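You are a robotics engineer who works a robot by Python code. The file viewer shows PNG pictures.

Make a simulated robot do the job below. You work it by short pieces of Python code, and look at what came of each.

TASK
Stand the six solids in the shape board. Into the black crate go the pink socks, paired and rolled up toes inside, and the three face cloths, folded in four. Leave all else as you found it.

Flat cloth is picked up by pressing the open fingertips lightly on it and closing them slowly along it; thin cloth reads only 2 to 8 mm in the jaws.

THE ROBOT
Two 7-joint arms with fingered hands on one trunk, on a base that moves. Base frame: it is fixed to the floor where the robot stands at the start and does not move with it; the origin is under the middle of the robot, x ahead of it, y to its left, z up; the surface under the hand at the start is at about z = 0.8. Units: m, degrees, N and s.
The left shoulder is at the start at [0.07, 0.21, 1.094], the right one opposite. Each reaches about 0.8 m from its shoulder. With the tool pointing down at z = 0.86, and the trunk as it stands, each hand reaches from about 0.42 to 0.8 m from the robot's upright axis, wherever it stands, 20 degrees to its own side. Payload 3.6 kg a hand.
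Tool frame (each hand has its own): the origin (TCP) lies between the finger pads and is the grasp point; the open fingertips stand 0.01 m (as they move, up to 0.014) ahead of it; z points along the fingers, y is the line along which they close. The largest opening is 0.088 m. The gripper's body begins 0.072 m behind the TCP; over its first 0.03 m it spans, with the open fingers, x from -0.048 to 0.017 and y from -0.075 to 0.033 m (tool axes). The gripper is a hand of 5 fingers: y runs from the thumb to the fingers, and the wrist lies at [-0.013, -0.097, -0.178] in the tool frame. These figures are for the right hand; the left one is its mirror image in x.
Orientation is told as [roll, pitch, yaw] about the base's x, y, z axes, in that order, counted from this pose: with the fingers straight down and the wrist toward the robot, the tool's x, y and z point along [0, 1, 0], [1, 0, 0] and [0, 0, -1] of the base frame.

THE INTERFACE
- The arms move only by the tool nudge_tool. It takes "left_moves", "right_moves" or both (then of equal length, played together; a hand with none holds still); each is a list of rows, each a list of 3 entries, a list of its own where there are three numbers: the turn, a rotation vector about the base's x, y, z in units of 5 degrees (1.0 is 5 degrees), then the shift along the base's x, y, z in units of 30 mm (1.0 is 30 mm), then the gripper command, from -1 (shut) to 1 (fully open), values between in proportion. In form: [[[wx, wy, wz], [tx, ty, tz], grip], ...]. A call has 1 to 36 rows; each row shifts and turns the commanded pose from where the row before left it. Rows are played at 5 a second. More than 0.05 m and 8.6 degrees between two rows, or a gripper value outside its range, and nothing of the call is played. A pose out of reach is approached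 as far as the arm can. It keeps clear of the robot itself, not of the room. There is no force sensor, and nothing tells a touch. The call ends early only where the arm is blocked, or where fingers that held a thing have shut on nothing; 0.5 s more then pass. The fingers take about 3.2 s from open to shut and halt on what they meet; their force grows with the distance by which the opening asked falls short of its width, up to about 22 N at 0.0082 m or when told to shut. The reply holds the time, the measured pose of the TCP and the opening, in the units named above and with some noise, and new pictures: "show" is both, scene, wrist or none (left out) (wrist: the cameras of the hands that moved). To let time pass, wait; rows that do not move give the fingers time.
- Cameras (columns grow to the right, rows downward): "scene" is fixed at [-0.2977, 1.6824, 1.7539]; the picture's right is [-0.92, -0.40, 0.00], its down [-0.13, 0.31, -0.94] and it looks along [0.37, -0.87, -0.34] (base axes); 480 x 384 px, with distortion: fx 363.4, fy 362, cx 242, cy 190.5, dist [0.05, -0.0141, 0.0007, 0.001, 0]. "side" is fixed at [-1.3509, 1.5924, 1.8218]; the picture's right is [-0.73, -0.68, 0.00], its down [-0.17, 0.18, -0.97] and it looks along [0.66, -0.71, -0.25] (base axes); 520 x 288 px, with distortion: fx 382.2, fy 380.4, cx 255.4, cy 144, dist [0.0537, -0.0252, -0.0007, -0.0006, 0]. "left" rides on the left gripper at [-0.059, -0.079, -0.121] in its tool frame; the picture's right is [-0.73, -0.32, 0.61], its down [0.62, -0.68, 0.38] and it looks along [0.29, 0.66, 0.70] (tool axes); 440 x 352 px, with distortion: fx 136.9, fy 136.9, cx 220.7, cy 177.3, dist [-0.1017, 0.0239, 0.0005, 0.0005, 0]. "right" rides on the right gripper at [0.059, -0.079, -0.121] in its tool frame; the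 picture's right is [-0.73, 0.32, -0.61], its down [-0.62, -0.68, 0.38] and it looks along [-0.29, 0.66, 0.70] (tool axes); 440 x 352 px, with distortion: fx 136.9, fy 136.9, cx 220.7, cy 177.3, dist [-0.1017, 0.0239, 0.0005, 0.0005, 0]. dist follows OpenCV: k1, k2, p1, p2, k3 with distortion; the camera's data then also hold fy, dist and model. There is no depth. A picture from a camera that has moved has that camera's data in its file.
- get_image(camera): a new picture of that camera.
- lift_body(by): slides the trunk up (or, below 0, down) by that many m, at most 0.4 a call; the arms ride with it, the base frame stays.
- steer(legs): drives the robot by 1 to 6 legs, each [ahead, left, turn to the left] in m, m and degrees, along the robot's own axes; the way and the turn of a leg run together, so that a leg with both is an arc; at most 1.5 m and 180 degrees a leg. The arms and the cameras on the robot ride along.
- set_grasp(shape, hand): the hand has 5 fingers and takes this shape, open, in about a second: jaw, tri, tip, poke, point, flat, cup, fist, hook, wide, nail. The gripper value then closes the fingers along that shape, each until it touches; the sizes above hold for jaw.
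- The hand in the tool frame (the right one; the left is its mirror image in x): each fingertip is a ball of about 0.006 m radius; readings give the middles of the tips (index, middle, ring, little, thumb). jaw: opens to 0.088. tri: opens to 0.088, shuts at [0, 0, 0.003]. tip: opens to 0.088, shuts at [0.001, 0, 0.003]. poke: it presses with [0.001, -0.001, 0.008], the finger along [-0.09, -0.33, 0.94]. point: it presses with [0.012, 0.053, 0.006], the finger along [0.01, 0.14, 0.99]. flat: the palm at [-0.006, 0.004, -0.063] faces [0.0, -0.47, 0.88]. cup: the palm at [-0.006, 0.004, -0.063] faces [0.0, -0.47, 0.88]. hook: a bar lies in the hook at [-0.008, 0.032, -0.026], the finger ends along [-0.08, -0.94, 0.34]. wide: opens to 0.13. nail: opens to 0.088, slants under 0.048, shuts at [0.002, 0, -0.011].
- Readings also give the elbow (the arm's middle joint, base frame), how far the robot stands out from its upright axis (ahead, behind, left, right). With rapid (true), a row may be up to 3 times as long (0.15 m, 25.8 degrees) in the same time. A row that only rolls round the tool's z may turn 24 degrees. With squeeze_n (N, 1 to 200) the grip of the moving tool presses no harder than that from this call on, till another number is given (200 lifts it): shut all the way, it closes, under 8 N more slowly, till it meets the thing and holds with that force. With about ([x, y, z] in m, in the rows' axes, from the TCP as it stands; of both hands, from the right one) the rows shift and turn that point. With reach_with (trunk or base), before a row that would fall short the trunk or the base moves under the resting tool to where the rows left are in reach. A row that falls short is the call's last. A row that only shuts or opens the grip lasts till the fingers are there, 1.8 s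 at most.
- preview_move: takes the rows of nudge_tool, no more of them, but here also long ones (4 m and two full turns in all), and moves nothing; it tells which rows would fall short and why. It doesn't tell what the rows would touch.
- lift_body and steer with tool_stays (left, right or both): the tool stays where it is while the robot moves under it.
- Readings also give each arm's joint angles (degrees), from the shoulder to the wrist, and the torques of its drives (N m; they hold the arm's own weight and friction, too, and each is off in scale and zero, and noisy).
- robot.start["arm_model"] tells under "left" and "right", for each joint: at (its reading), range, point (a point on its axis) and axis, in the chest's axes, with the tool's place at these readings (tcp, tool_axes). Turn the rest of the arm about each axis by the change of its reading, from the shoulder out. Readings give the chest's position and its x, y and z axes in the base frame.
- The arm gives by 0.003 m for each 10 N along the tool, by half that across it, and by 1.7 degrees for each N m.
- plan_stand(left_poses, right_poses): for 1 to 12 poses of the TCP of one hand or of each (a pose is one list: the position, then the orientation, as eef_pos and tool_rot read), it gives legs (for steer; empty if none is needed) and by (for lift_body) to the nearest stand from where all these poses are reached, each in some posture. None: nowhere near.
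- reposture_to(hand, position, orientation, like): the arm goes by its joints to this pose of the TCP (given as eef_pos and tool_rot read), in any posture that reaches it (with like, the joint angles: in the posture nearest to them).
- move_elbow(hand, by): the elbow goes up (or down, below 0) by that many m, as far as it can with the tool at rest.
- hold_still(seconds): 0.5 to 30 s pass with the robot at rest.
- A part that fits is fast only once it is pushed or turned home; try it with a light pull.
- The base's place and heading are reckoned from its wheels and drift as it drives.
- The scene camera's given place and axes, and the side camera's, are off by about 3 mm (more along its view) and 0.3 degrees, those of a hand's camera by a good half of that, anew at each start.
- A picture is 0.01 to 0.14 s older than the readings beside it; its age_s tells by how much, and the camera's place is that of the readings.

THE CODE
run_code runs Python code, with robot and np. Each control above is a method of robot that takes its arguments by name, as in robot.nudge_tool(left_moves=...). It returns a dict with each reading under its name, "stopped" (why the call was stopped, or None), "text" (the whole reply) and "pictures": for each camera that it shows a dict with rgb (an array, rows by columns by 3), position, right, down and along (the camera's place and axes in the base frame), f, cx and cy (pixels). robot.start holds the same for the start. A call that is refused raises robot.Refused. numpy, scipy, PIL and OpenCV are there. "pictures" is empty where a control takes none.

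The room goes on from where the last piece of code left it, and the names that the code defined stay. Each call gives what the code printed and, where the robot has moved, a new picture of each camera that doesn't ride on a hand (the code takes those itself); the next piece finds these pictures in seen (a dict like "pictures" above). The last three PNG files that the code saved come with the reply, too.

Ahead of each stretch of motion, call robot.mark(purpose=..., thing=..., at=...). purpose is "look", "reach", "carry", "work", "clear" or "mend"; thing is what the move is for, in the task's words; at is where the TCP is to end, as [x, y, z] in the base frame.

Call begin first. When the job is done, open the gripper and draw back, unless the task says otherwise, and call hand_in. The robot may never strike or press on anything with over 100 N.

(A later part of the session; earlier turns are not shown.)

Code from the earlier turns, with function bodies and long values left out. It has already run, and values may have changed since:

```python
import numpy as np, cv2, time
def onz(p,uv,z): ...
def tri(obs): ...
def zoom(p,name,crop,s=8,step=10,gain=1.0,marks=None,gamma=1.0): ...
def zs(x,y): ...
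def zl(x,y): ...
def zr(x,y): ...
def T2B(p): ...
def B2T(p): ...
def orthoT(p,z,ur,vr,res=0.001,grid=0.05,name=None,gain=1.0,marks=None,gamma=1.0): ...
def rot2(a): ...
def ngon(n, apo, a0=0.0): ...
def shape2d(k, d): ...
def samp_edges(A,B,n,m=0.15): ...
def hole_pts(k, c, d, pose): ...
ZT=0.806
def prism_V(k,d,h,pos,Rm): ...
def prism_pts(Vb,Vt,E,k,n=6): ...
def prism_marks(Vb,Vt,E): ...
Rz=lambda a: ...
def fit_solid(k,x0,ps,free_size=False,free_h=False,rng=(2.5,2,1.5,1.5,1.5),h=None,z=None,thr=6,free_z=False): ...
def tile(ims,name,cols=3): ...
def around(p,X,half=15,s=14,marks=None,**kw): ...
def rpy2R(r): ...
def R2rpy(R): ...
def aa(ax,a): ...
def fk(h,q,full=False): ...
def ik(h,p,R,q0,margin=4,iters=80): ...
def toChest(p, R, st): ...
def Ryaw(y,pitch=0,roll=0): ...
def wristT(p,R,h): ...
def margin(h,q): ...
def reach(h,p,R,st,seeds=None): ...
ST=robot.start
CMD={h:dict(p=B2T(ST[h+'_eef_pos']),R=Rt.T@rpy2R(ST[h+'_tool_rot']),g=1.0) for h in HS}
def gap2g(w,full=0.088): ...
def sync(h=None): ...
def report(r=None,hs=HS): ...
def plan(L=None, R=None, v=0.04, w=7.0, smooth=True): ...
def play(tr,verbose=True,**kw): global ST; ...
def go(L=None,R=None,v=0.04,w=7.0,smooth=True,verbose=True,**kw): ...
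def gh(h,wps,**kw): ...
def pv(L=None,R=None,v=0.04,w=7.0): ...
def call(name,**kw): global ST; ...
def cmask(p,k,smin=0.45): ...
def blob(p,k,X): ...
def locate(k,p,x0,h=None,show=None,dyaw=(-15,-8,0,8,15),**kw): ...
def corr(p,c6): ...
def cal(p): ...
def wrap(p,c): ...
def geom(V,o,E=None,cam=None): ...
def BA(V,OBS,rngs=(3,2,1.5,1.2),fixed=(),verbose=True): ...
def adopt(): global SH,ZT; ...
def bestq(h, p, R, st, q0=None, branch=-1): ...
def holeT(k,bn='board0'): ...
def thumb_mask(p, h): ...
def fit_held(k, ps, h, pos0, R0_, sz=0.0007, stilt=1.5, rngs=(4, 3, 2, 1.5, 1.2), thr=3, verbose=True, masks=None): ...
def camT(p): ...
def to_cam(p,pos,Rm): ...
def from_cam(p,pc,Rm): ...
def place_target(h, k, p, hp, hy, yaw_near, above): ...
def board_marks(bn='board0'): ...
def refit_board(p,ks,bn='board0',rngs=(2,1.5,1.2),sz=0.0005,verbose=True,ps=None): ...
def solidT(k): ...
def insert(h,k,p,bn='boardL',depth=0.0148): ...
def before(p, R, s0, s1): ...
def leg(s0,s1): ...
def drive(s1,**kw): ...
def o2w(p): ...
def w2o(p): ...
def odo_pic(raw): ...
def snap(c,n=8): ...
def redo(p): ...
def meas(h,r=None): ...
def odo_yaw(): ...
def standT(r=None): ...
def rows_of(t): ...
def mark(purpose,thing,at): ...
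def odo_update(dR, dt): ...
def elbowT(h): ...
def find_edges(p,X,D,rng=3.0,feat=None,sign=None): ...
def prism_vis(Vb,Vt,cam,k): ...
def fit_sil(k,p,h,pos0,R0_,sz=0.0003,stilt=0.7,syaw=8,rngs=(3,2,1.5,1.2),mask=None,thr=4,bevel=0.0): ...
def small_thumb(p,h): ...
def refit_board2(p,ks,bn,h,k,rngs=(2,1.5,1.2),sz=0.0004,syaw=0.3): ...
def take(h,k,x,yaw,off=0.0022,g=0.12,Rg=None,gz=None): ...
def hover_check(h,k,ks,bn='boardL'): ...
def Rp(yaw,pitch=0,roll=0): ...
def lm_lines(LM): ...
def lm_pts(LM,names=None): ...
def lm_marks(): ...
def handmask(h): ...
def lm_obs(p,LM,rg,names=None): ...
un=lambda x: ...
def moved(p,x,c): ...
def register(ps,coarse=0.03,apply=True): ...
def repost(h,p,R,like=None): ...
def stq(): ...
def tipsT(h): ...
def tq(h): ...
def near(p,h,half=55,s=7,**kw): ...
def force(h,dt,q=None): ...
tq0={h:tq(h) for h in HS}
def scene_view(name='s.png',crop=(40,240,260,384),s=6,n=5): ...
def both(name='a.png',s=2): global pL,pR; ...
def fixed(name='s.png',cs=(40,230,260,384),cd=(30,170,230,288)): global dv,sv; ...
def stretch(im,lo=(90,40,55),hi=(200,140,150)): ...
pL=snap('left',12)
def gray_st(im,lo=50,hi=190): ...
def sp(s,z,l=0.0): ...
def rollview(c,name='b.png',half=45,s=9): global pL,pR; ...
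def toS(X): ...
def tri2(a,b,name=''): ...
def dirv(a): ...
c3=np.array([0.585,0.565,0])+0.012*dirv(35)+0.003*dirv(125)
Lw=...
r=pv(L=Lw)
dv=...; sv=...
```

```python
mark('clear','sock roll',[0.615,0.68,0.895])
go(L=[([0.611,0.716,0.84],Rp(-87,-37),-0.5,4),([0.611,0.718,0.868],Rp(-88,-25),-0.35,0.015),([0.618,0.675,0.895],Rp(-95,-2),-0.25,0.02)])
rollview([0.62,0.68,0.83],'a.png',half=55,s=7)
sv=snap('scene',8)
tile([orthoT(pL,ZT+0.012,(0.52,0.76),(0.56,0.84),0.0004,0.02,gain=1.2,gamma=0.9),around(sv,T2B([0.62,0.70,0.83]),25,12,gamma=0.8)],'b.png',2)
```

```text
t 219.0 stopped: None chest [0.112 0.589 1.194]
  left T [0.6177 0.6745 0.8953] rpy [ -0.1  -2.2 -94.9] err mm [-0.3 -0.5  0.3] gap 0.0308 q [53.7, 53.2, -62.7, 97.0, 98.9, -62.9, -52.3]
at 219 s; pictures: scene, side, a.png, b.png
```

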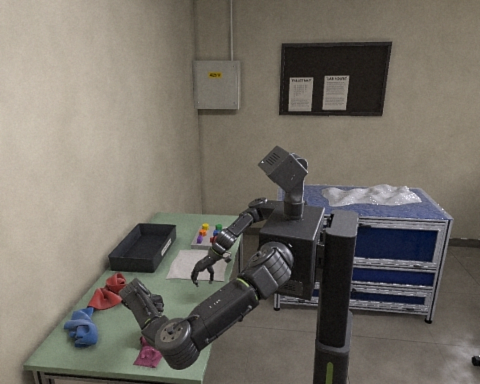

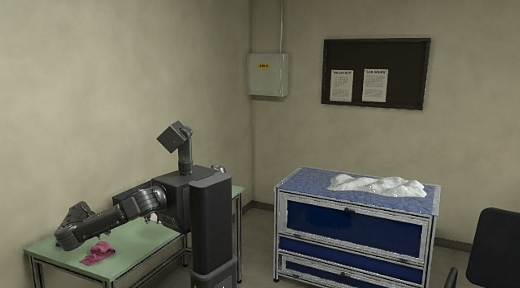

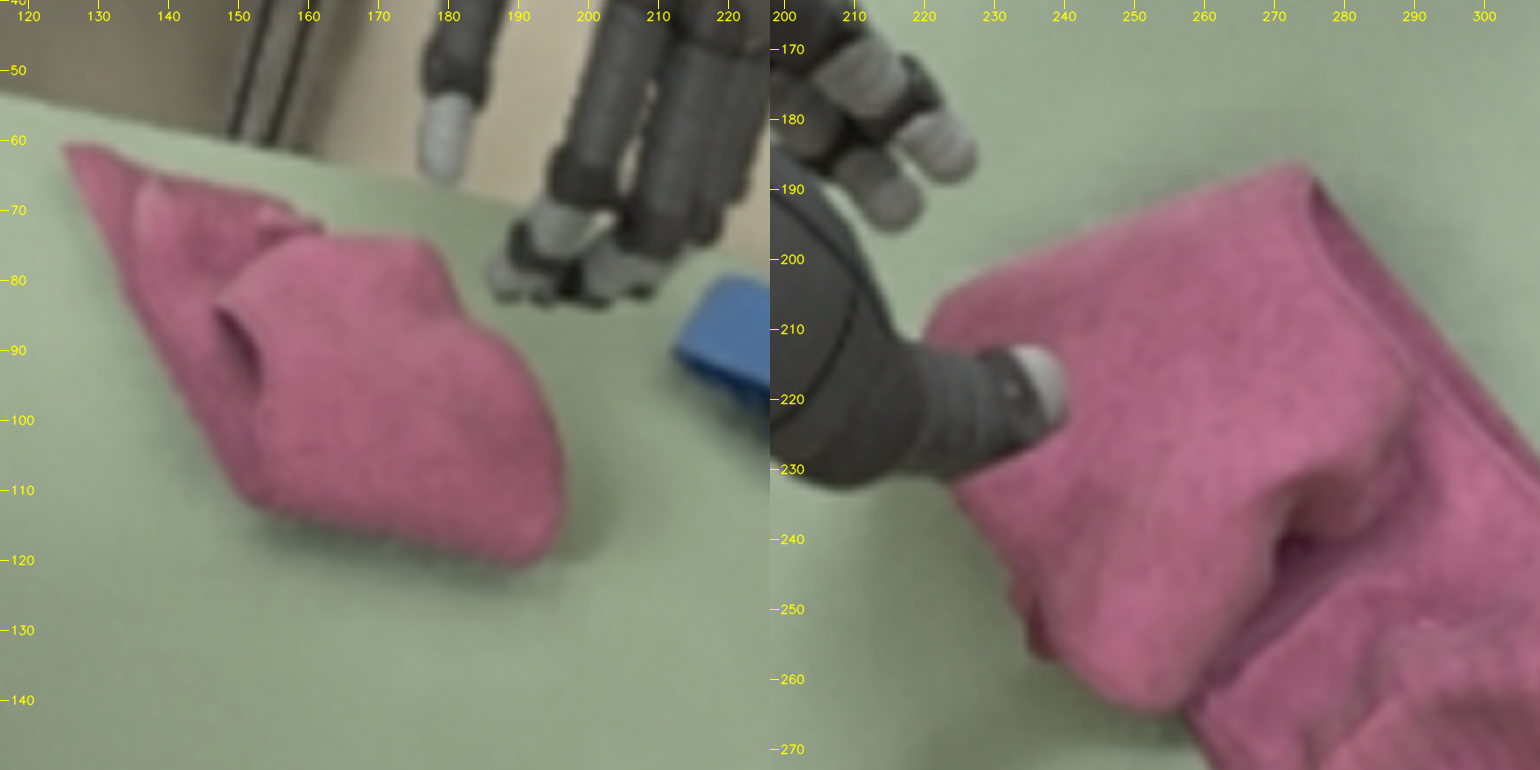

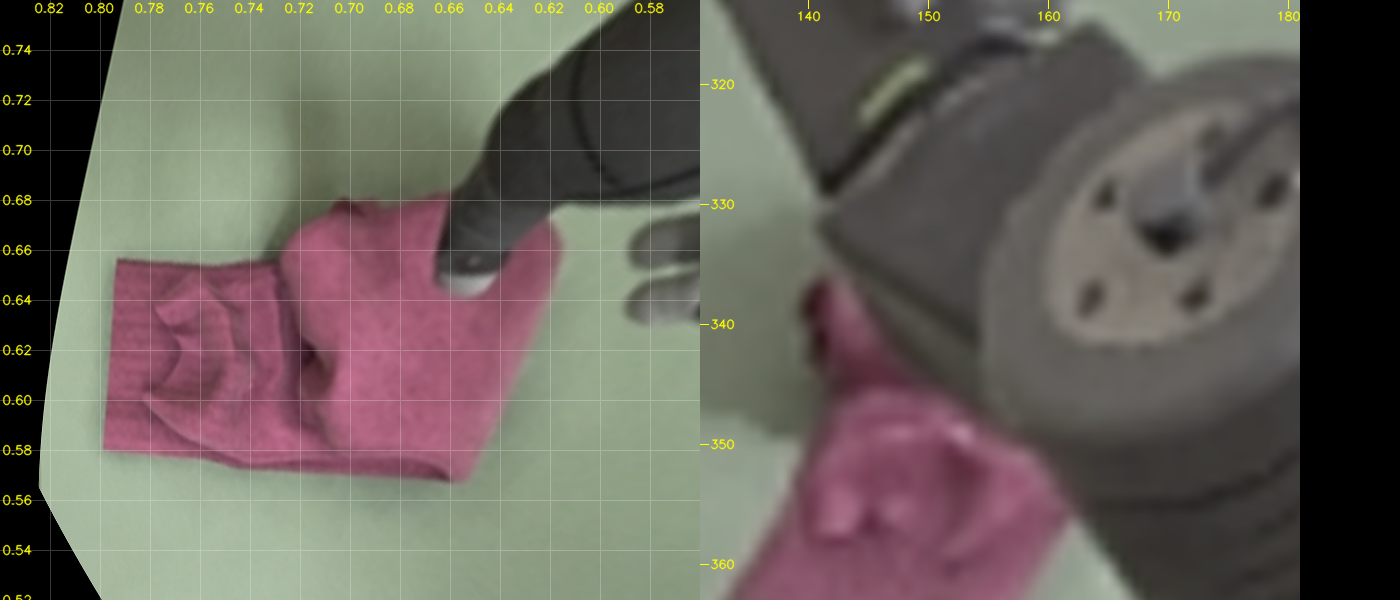

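```python
c4=np.array([0.617,0.634,0])+0.015*dirv(68)
Lw=[(c4+[0,0,0.865],Rp(-111,10),-0.17,0.02)]
flip=[(c4+0.025*dirv(70)+[0,0,0.848],Rp(-106,-4),None,0.01),([0.625,0.705,0.872],Rp(-99,-18),None,0.01),([0.621,0.74,0.872],Rp(-92,-28),None,0.01),([0.617,0.77,0.858],Rp(-87,-34),None,0.01),([0.615,0.787,0.843],Rp(-85,-36),None,0.008)]
r=pv(L=Lw+[(c4+[0,0,0.818],None,None)]+flip)
if 'every row is in reach' in r['text']:
    mark('reach','crease of the sock roll',c4+[0,0,0.818])
    tq0['left']=tq('left')
    go(L=Lw+[(c4+[0,0,0.8185],None,None,6)])
    print(force('left',tq('left')-tq0['left']),tipsT('left')[:,2])
    rollview(c4+[0.0,0.02,0.825],half=50,s=8)
```

```text
25 rows: every row is in reach
left fingertips at the last pose, as now bent (base frame): [[0.385, 0.889, 0.854], [0.398, 0.895, 0.854], [0.411, 0.901, 0.856], [0.421, 0.91, 0.866], [0.376, 0.926, 0.827]]
t 221.5 stopped: None chest [0.111 0.589 1.193]
  left T [0.6224 0.6471 0.8203] rpy [   0.     9.7 -111. ] err mm [-0.2 -0.8  1.8] gap 0.0348 q [59.3, 40.1, -76.2, 83.8, 92.2, -67.1, -63.8]
[-0.   0.5  3.2] [0.8123 0.8131 0.8147 0.8256 0.8213]
at 222 s; pictures: scene, side, b.png
```

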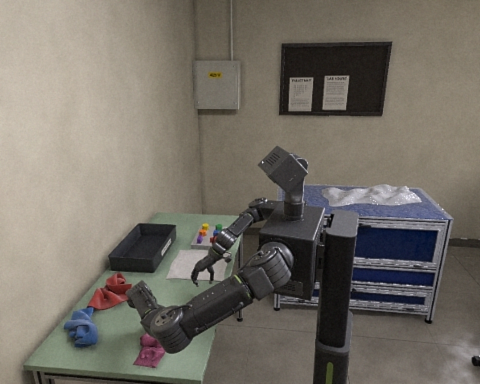

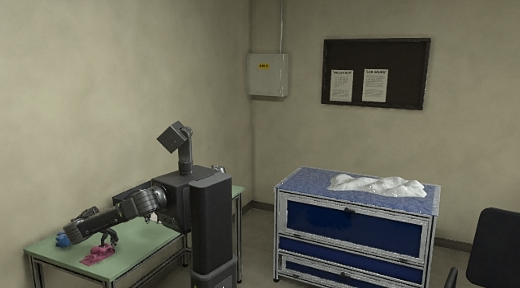

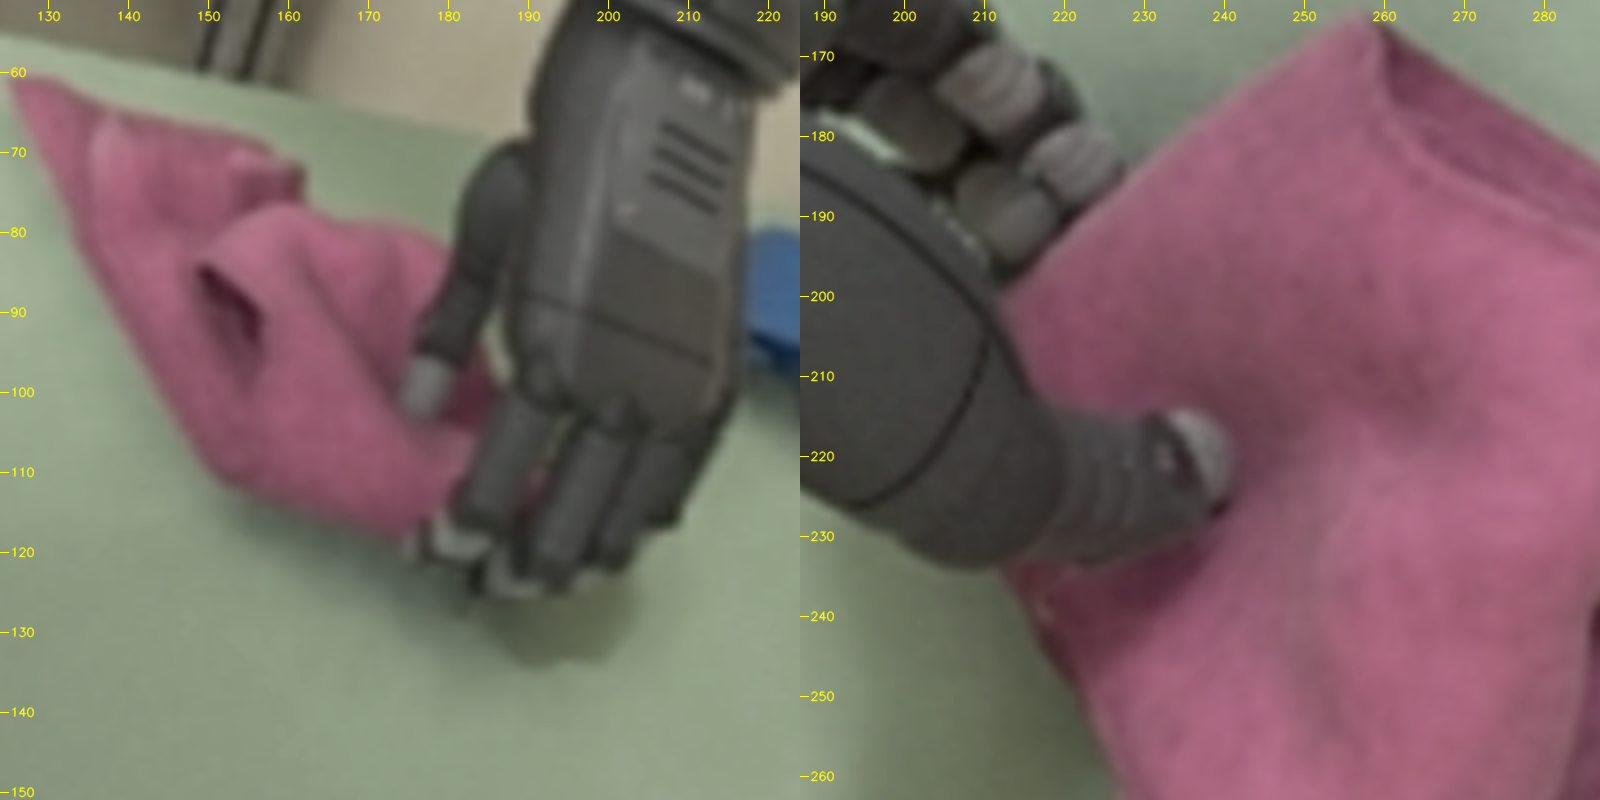

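```python
go(L=[(c4+0.012*dirv(68)+[0,0,0.818],None,-1.0,9),(None,None,-1.0,2)],smooth=False)
if ST['left_finger_gap']>0.004:
    mark('work','roll the pink socks',[0.615,0.787,0.843])
    go(L=flip[:3],w=5)
    rollview([0.62,0.72,0.835],'a.png',half=55,s=7)
    sv=snap('scene',8); dv=snap('side',10)
    tile([around(sv,T2B([0.62,0.72,0.83]),30,12,gamma=0.8),around(dv,T2B([0.62,0.72,0.83]),24,15,gamma=0.8)],'b.png',2)
```

```text
t 224.2 stopped: None chest [0.111 0.589 1.193]
  left T [0.6267 0.658  0.8185] rpy [  -0.1    9.7 -111. ] err mm [-0.4 -1.1  0.5] gap 0.0072 q [59.0, 40.9, -75.8, 82.9, 92.8, -67.5, -65.7]
t 228.7 stopped: None chest [0.111 0.59  1.193]
  left T [0.621  0.7389 0.8718] rpy [ -0.2 -28.  -92. ] err mm [ 0.  -1.1 -0.2] gap 0.004 q [36.6, 60.4, -52.8, 83.3, 136.4, -60.2, -92.1]
at 229 s; pictures: scene, side, a.png, b.png
```

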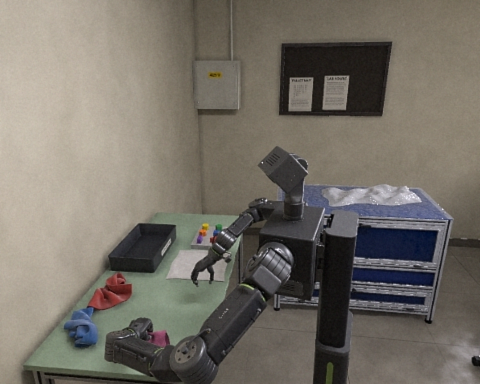

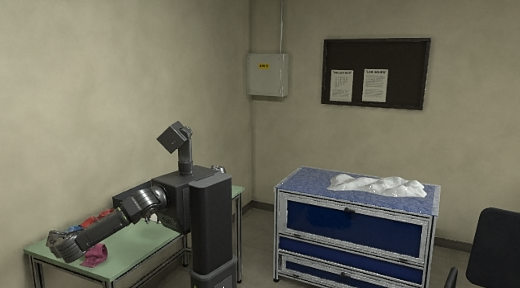

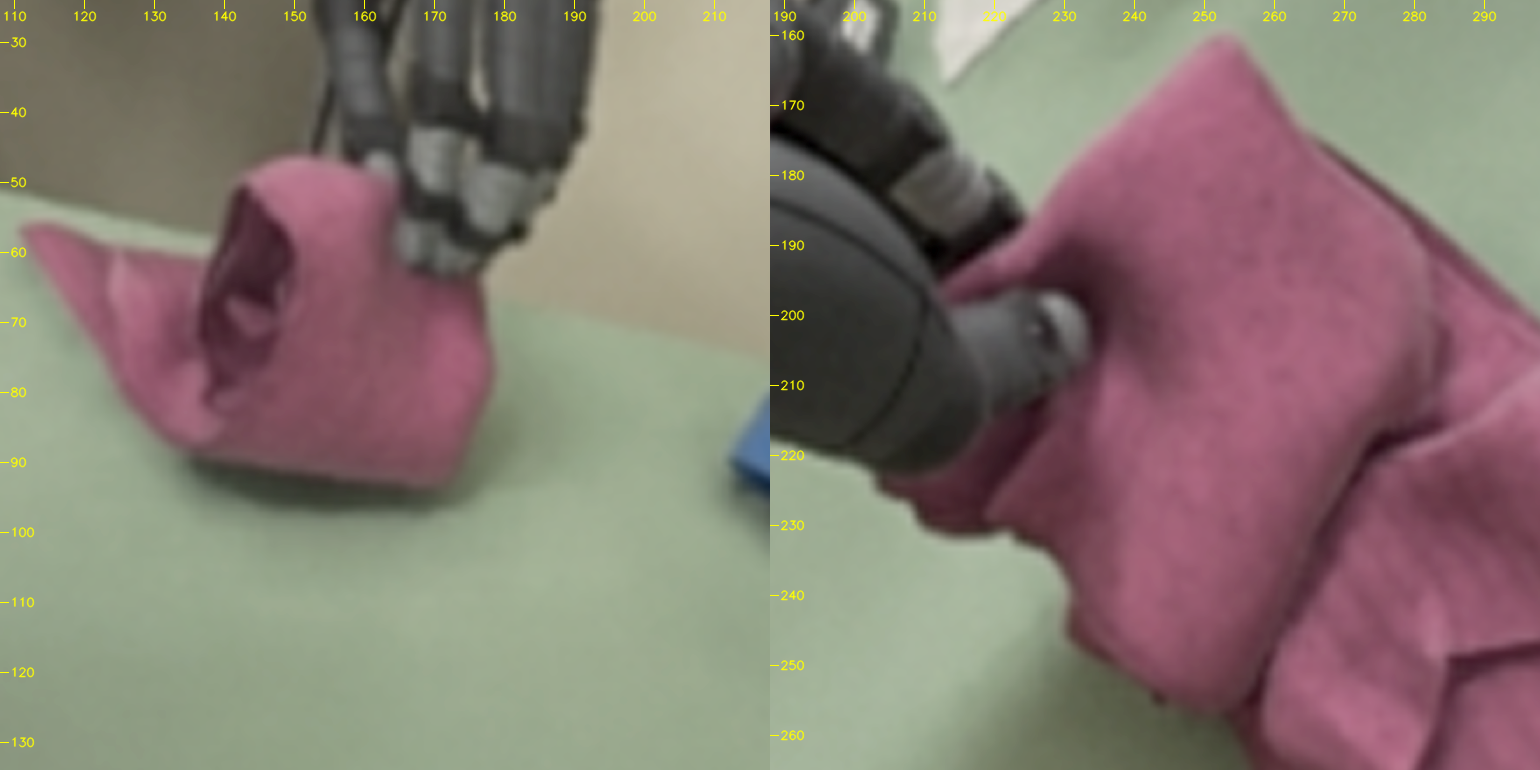

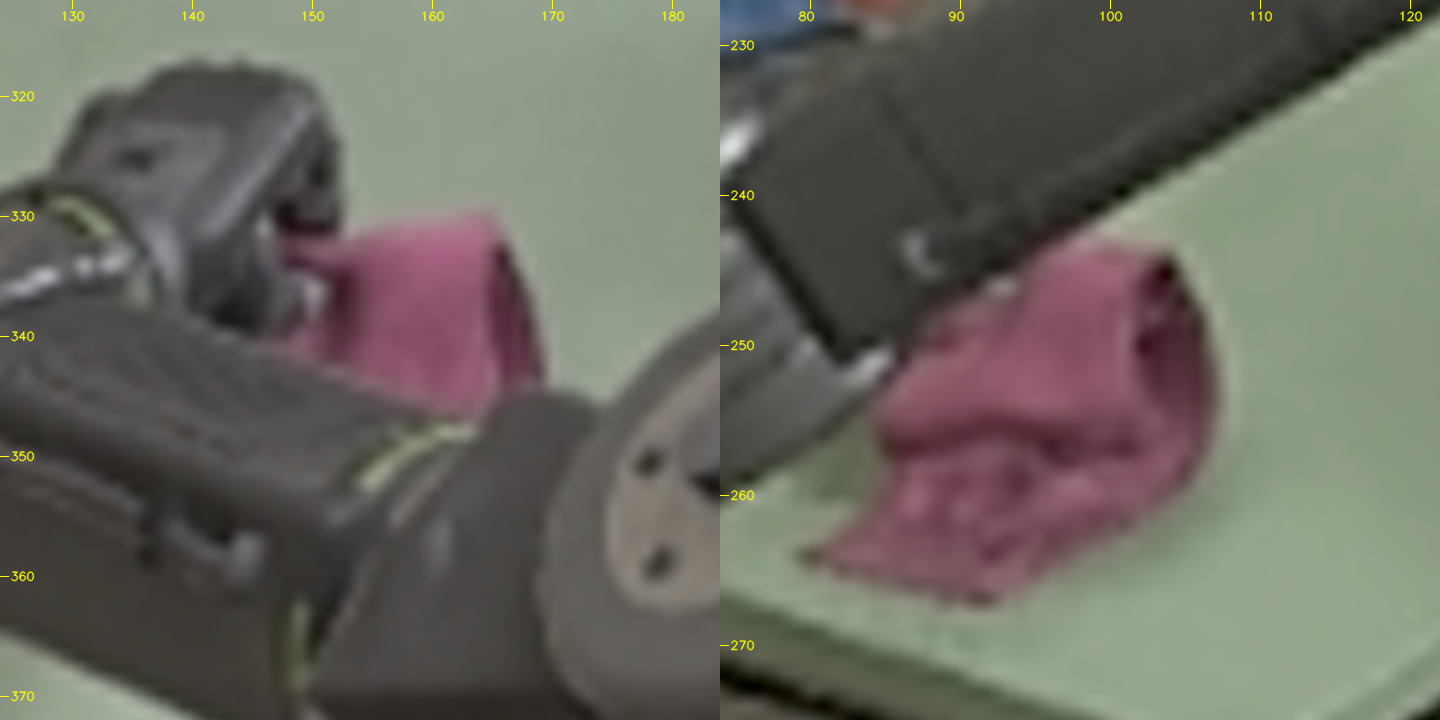

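```python
for uv in ((79.5,264),(92,267)): print(B2T(onz(dv,uv,ZT+0.004)))
go(L=[([0.616,0.757,0.862],Rp(-88,-33),None,0.008),([0.611,0.778,0.85],Rp(-85,-37),None,0.008),([0.608,0.795,0.838],Rp(-84,-38),None,0.008)],w=5)
rollview([0.61,0.76,0.83],'a.png',half=55,s=7)
sv=snap('scene',8); dv=snap('side',10)
tile([around(sv,T2B([0.61,0.76,0.83]),30,12,gamma=0.8),around(dv,T2B([0.61,0.76,0.83]),24,15,gamma=0.8)],'b.png',2)
```

```text
[0.6394 0.8112 0.8055]
[0.5654 0.8033 0.8055]
t 231.4 stopped: None chest [0.111 0.59  1.193]
  left T [0.6081 0.7933 0.8385] rpy [ -0.  -38.2 -84.1] err mm [ 0.1 -1.7  0.5] gap 0.004 q [15.5, 58.4, -32.9, 75.6, 144.9, -65.4, -105.7]
at 231 s; pictures: scene, side, a.png, b.png
```

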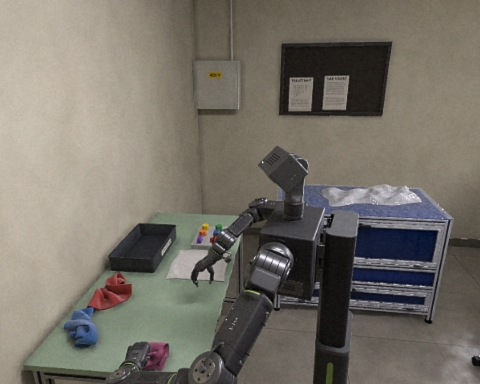

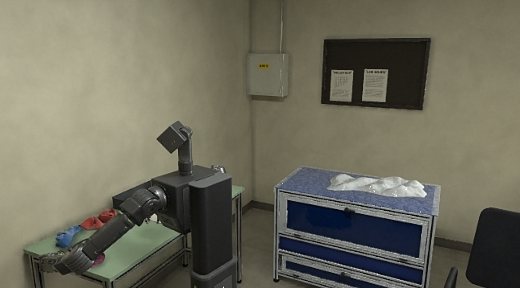

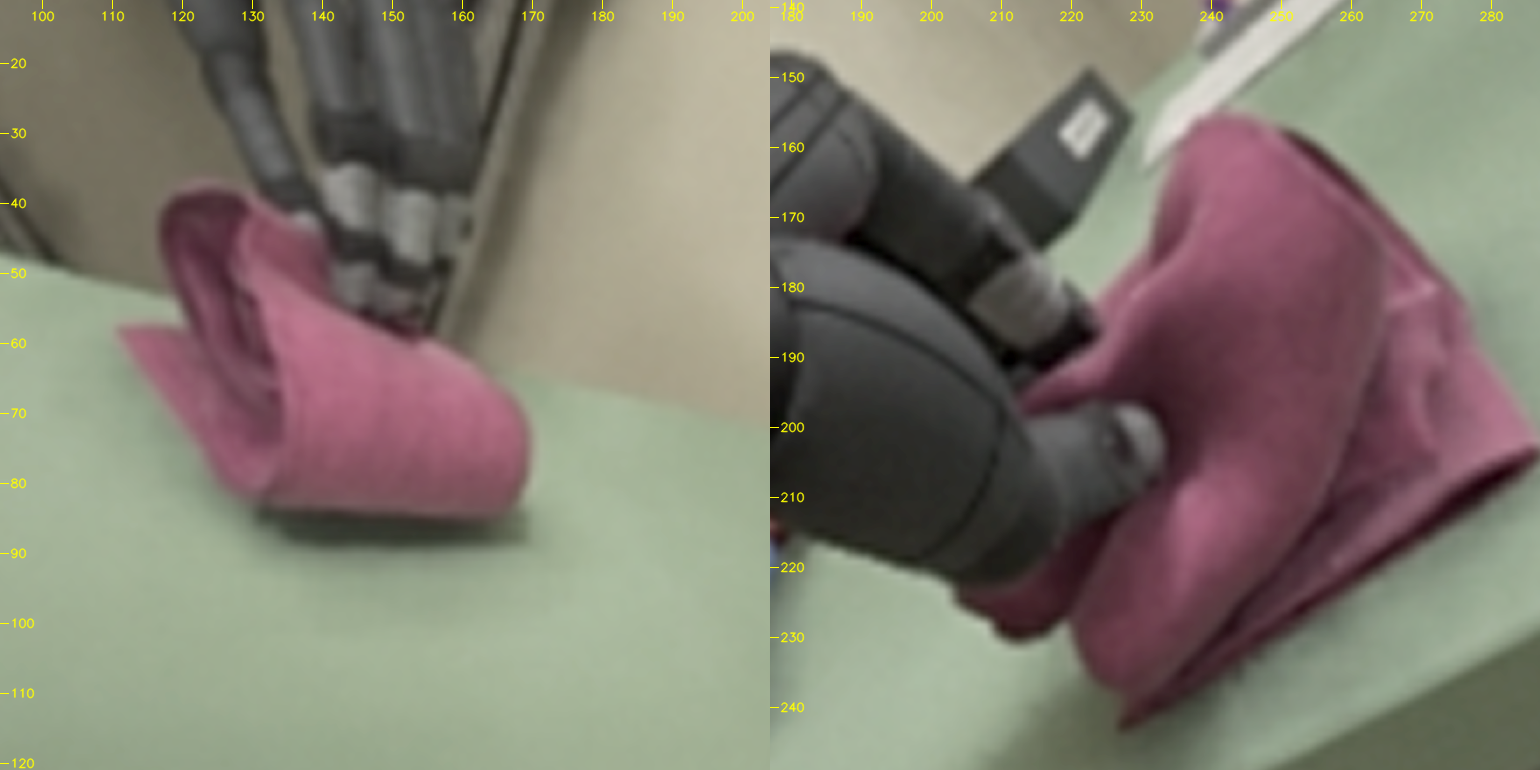

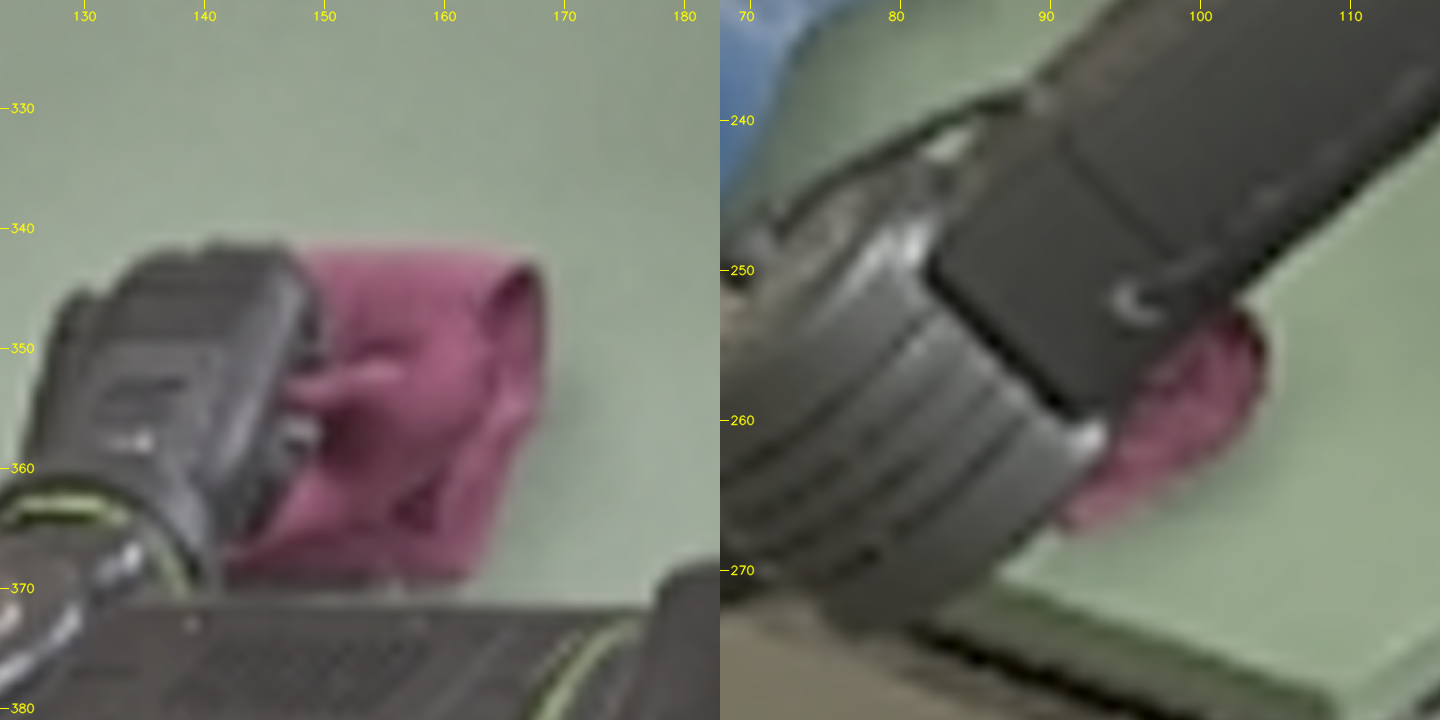

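```python
mark('clear','sock roll',[0.605,0.775,0.90])
go(L=[([0.608,0.793,0.841],Rp(-84,-35),-0.5,4),([0.607,0.792,0.872],Rp(-85,-22),-0.1,0.012),([0.603,0.772,0.90],Rp(-88,0),1.0,8)])
rollview([0.61,0.76,0.83],'a.png',half=55,s=7)
sv=snap('scene',8); dv=snap('side',10)
tile([orthoT(pL,ZT+0.015,(0.50,0.72),(0.66,0.88),0.00035,0.02,gain=1.2,gamma=0.9,marks=list(tipsT('left'))),around(sv,T2B([0.61,0.76,0.83]),26,12,gamma=0.8),around(dv,T2B([0.61,0.76,0.83]),21,15,gamma=0.8)],'b.png',3)
```

```text
t 235.1 stopped: None chest [0.111 0.59  1.193]
  left T [0.6035 0.7712 0.8999] rpy [  0.2  -0.1 -87.9] err mm [ 0.5 -0.8 -0.1] gap 0.0872 q [39.8, 66.7, -48.3, 102.9, 100.5, -63.9, -54.3]
at 235 s; pictures: scene, side, a.png, b.png
```

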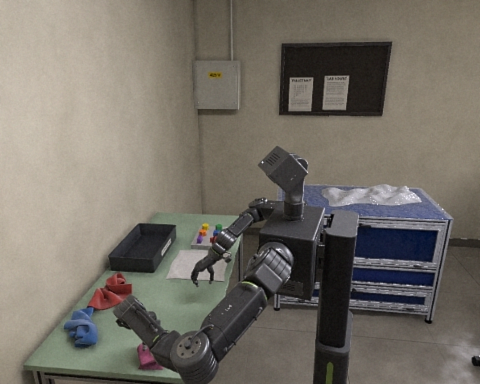

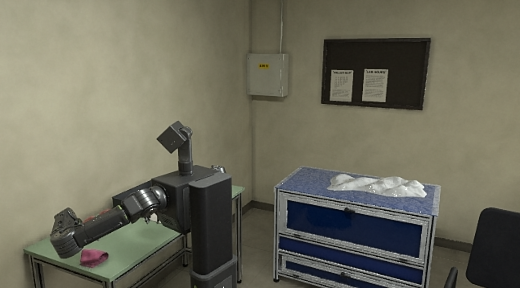

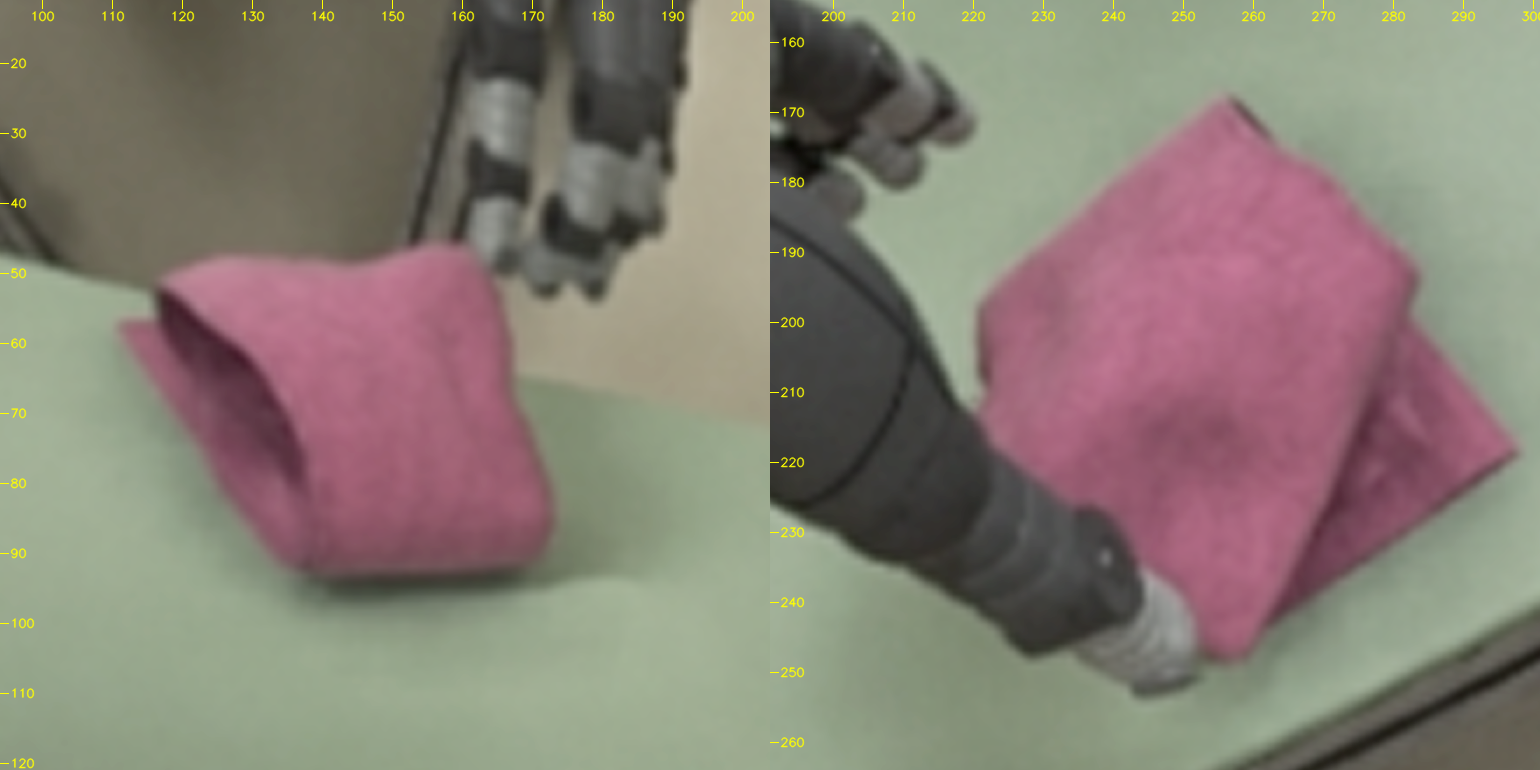

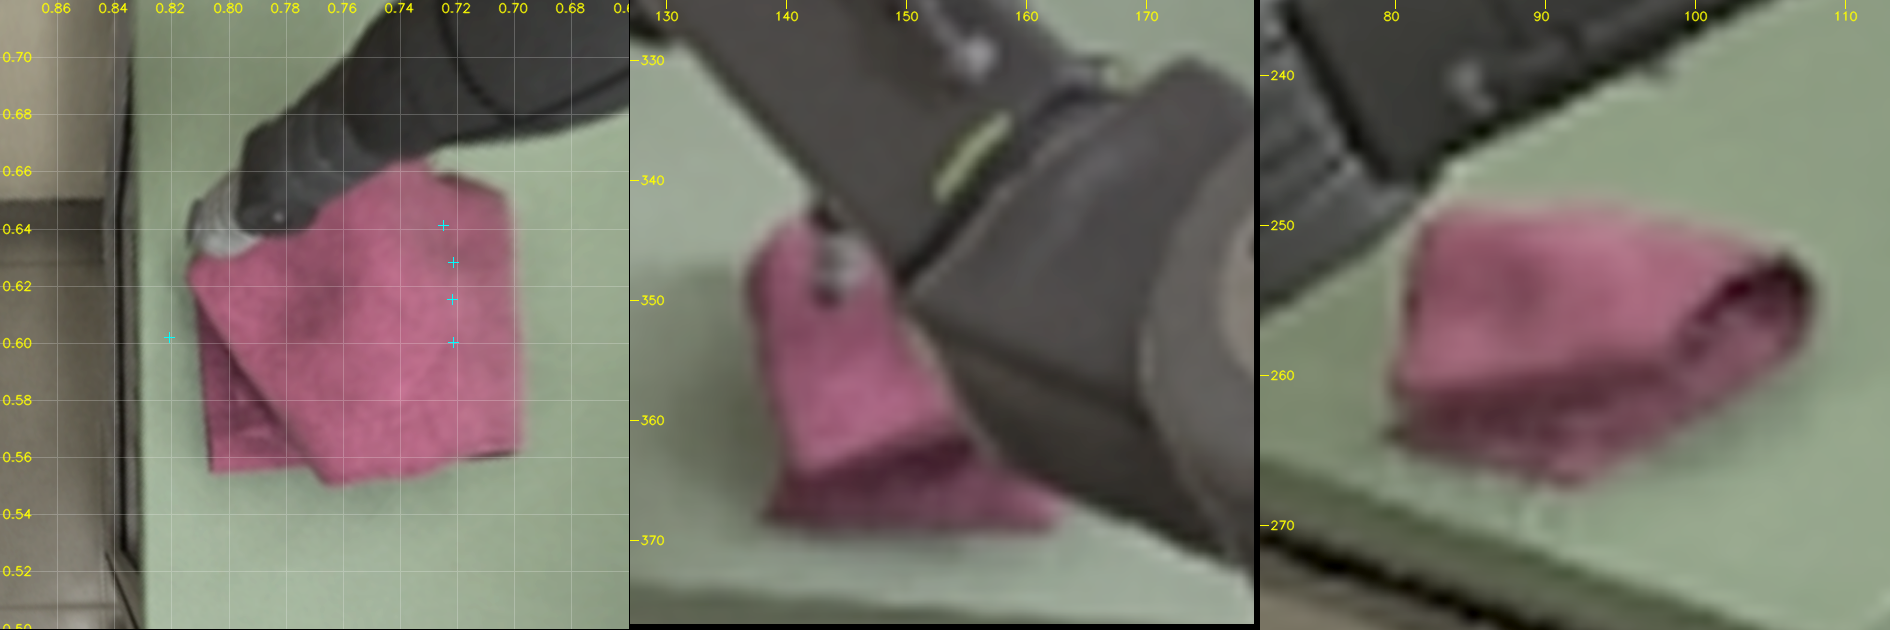

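```python
mark('reach','sock roll',[0.598,0.752,0.815])
r=call('set_grasp',shape='wide',hand='left'); print(r['left_fingertips'],r['left_finger_gap']); CMD['left']['g']=1.0
go(L=[([0.598,0.753,0.87],Rp(-90,5),0.8,0.015),([0.598,0.753,0.817],Rp(-90,5),0.8,0.012)])
print(ST['left_fingertips'],'\n',tipsT('left'))
rollview([0.61,0.76,0.83],'a.png',half=55,s=7)
```

```text
[[-0.004, 0.069, -0.0099], [0.0104, 0.0698, -0.0112], [0.0233, 0.0691, -0.012], [0.0375, 0.0624, -0.0272], [-0.0006, -0.0698, -0.0115]] 0.1264
t 238.5 stopped: None chest [0.111 0.589 1.194]
  left T [0.5977 0.7522 0.8168] rpy [ -0.2   4.6 -90. ] err mm [-0.3 -0.8 -0.2] gap 0.1176 q [37.7, 58.9, -55.5, 97.0, 90.7, -60.0, -55.5]
[[-0.0048, 0.0639, -0.0069], [0.0094, 0.064, -0.0052], [0.0232, 0.0646, -0.0087], [0.0368, 0.0603, -0.0264], [-0.0001, -0.0651, -0.0067]] 
 [[0.5929 0.6879 0.8186]
 [0.6071 0.688  0.8168]
 [0.6209 0.6871 0.8202]
 [0.6346 0.69   0.8382]
 [0.5976 0.8165 0.8287]]
at 238 s; pictures: scene, side, a.png
```

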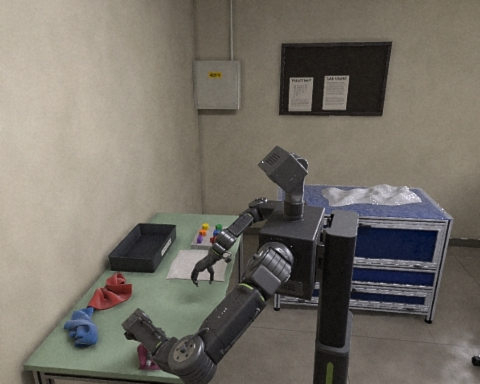

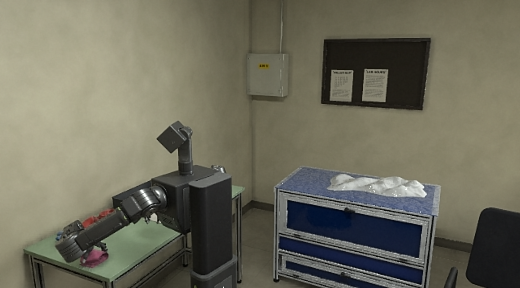

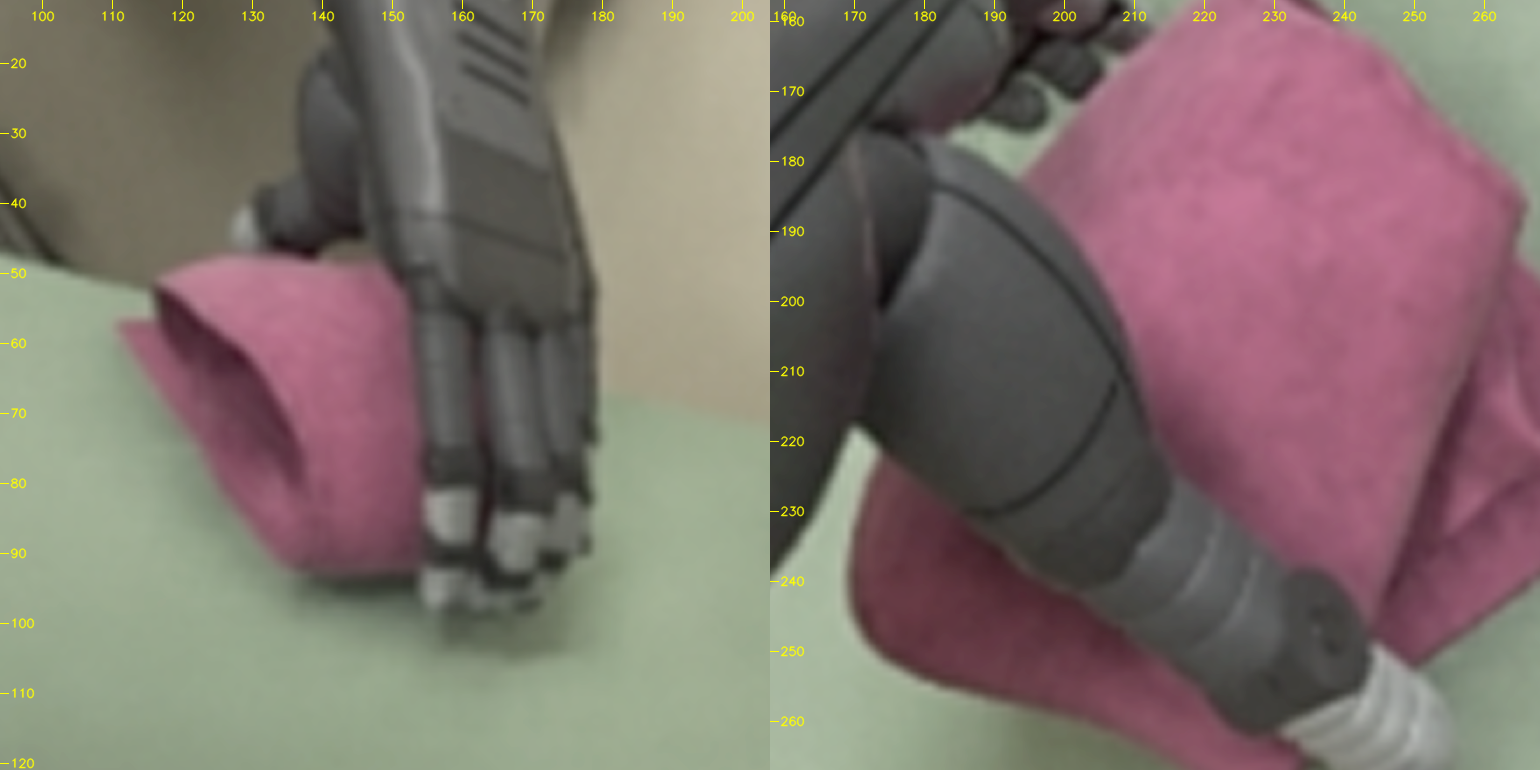

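```python
report()
```

```text
t 238.5 stopped: None chest [0.111 0.589 1.194]
  left T [0.5977 0.7522 0.8168] rpy [ -0.2   4.6 -90. ] err mm [-0.3 -0.8 -0.2] gap 0.1176 q [37.7, 58.9, -55.5, 97.0, 90.7, -60.0, -55.5]
  right T [0.5001 0.4522 0.8999] rpy [ 0.3 -0.2 22.2] err mm [ 0.1  2.2 -0.1] gap 0.0384 q [67.5, 47.5, -90.6, 130.2, 36.4, -63.9, 58.0]
at 238 s; pictures: none, as the robot has not moved
```

```python
both('a.png'); fixed('s.png')
print(tipsT('left'))
```

```text
[[0.5929 0.6879 0.8186]
 [0.6071 0.688  0.8168]
 [0.6209 0.6871 0.8202]
 [0.6346 0.69   0.8382]
 [0.5976 0.8165 0.8287]]
at 238 s; pictures: a.png, s.png
```

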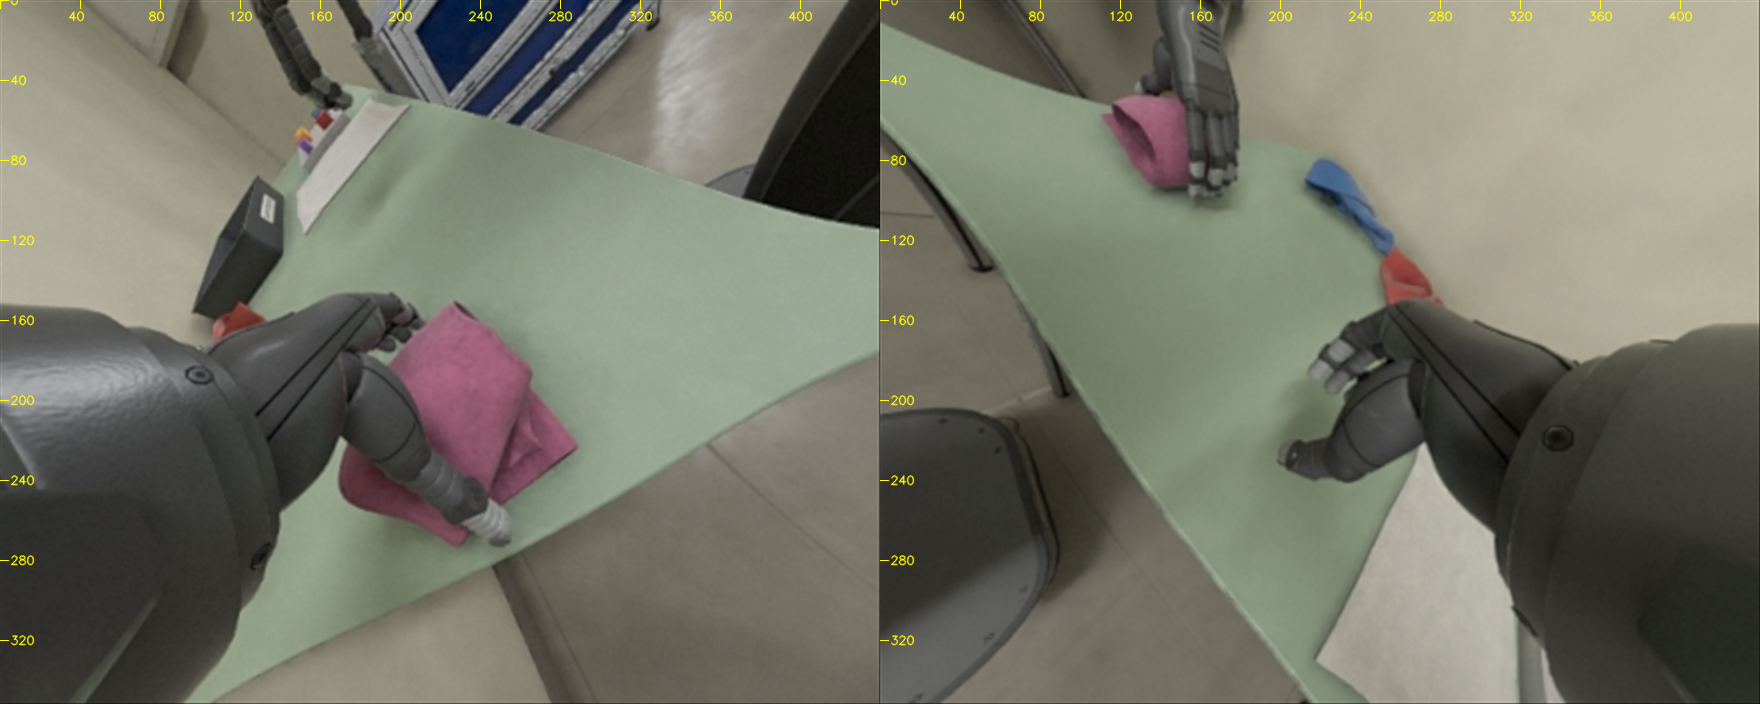

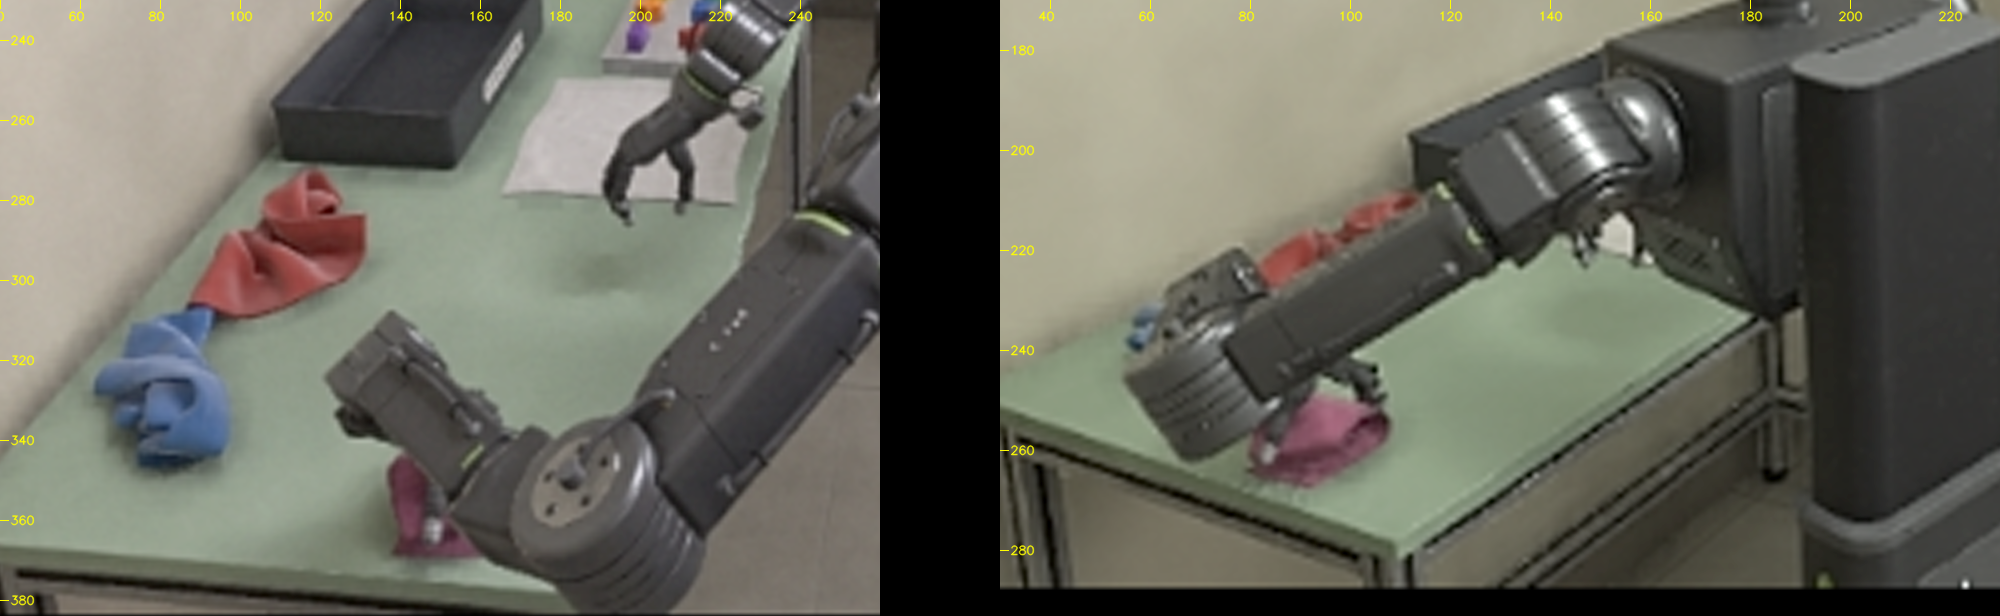

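```python
gw=lambda gap: gap/0.13*2-1
q0=tq('left')
go(L=[((0.598,0.750,0.816),None,gw(0.065),8)],smooth=False)
print(tipsT('left'),force('left',tq('left')-q0))
rollview((0.6,0.75,0.82),'b.png',50,9); fixed('s.png')
```

```text
t 242.6 stopped: None chest [0.111 0.589 1.194]
  left T [0.5982 0.7487 0.8166] rpy [ -0.2   4.6 -90. ] err mm [ 0.2 -1.3  0.6] gap 0.0516 q [37.9, 58.4, -55.6, 97.0, 90.3, -60.0, -55.0]
[[0.5932 0.7129 0.8107]
 [0.6077 0.7168 0.8112]
 [0.6212 0.7184 0.8142]
 [0.6342 0.7167 0.8237]
 [0.5983 0.7776 0.8158]] [ 0.5 -0.7 -1.3]
at 243 s; pictures: scene, side, b.png, s.png
```

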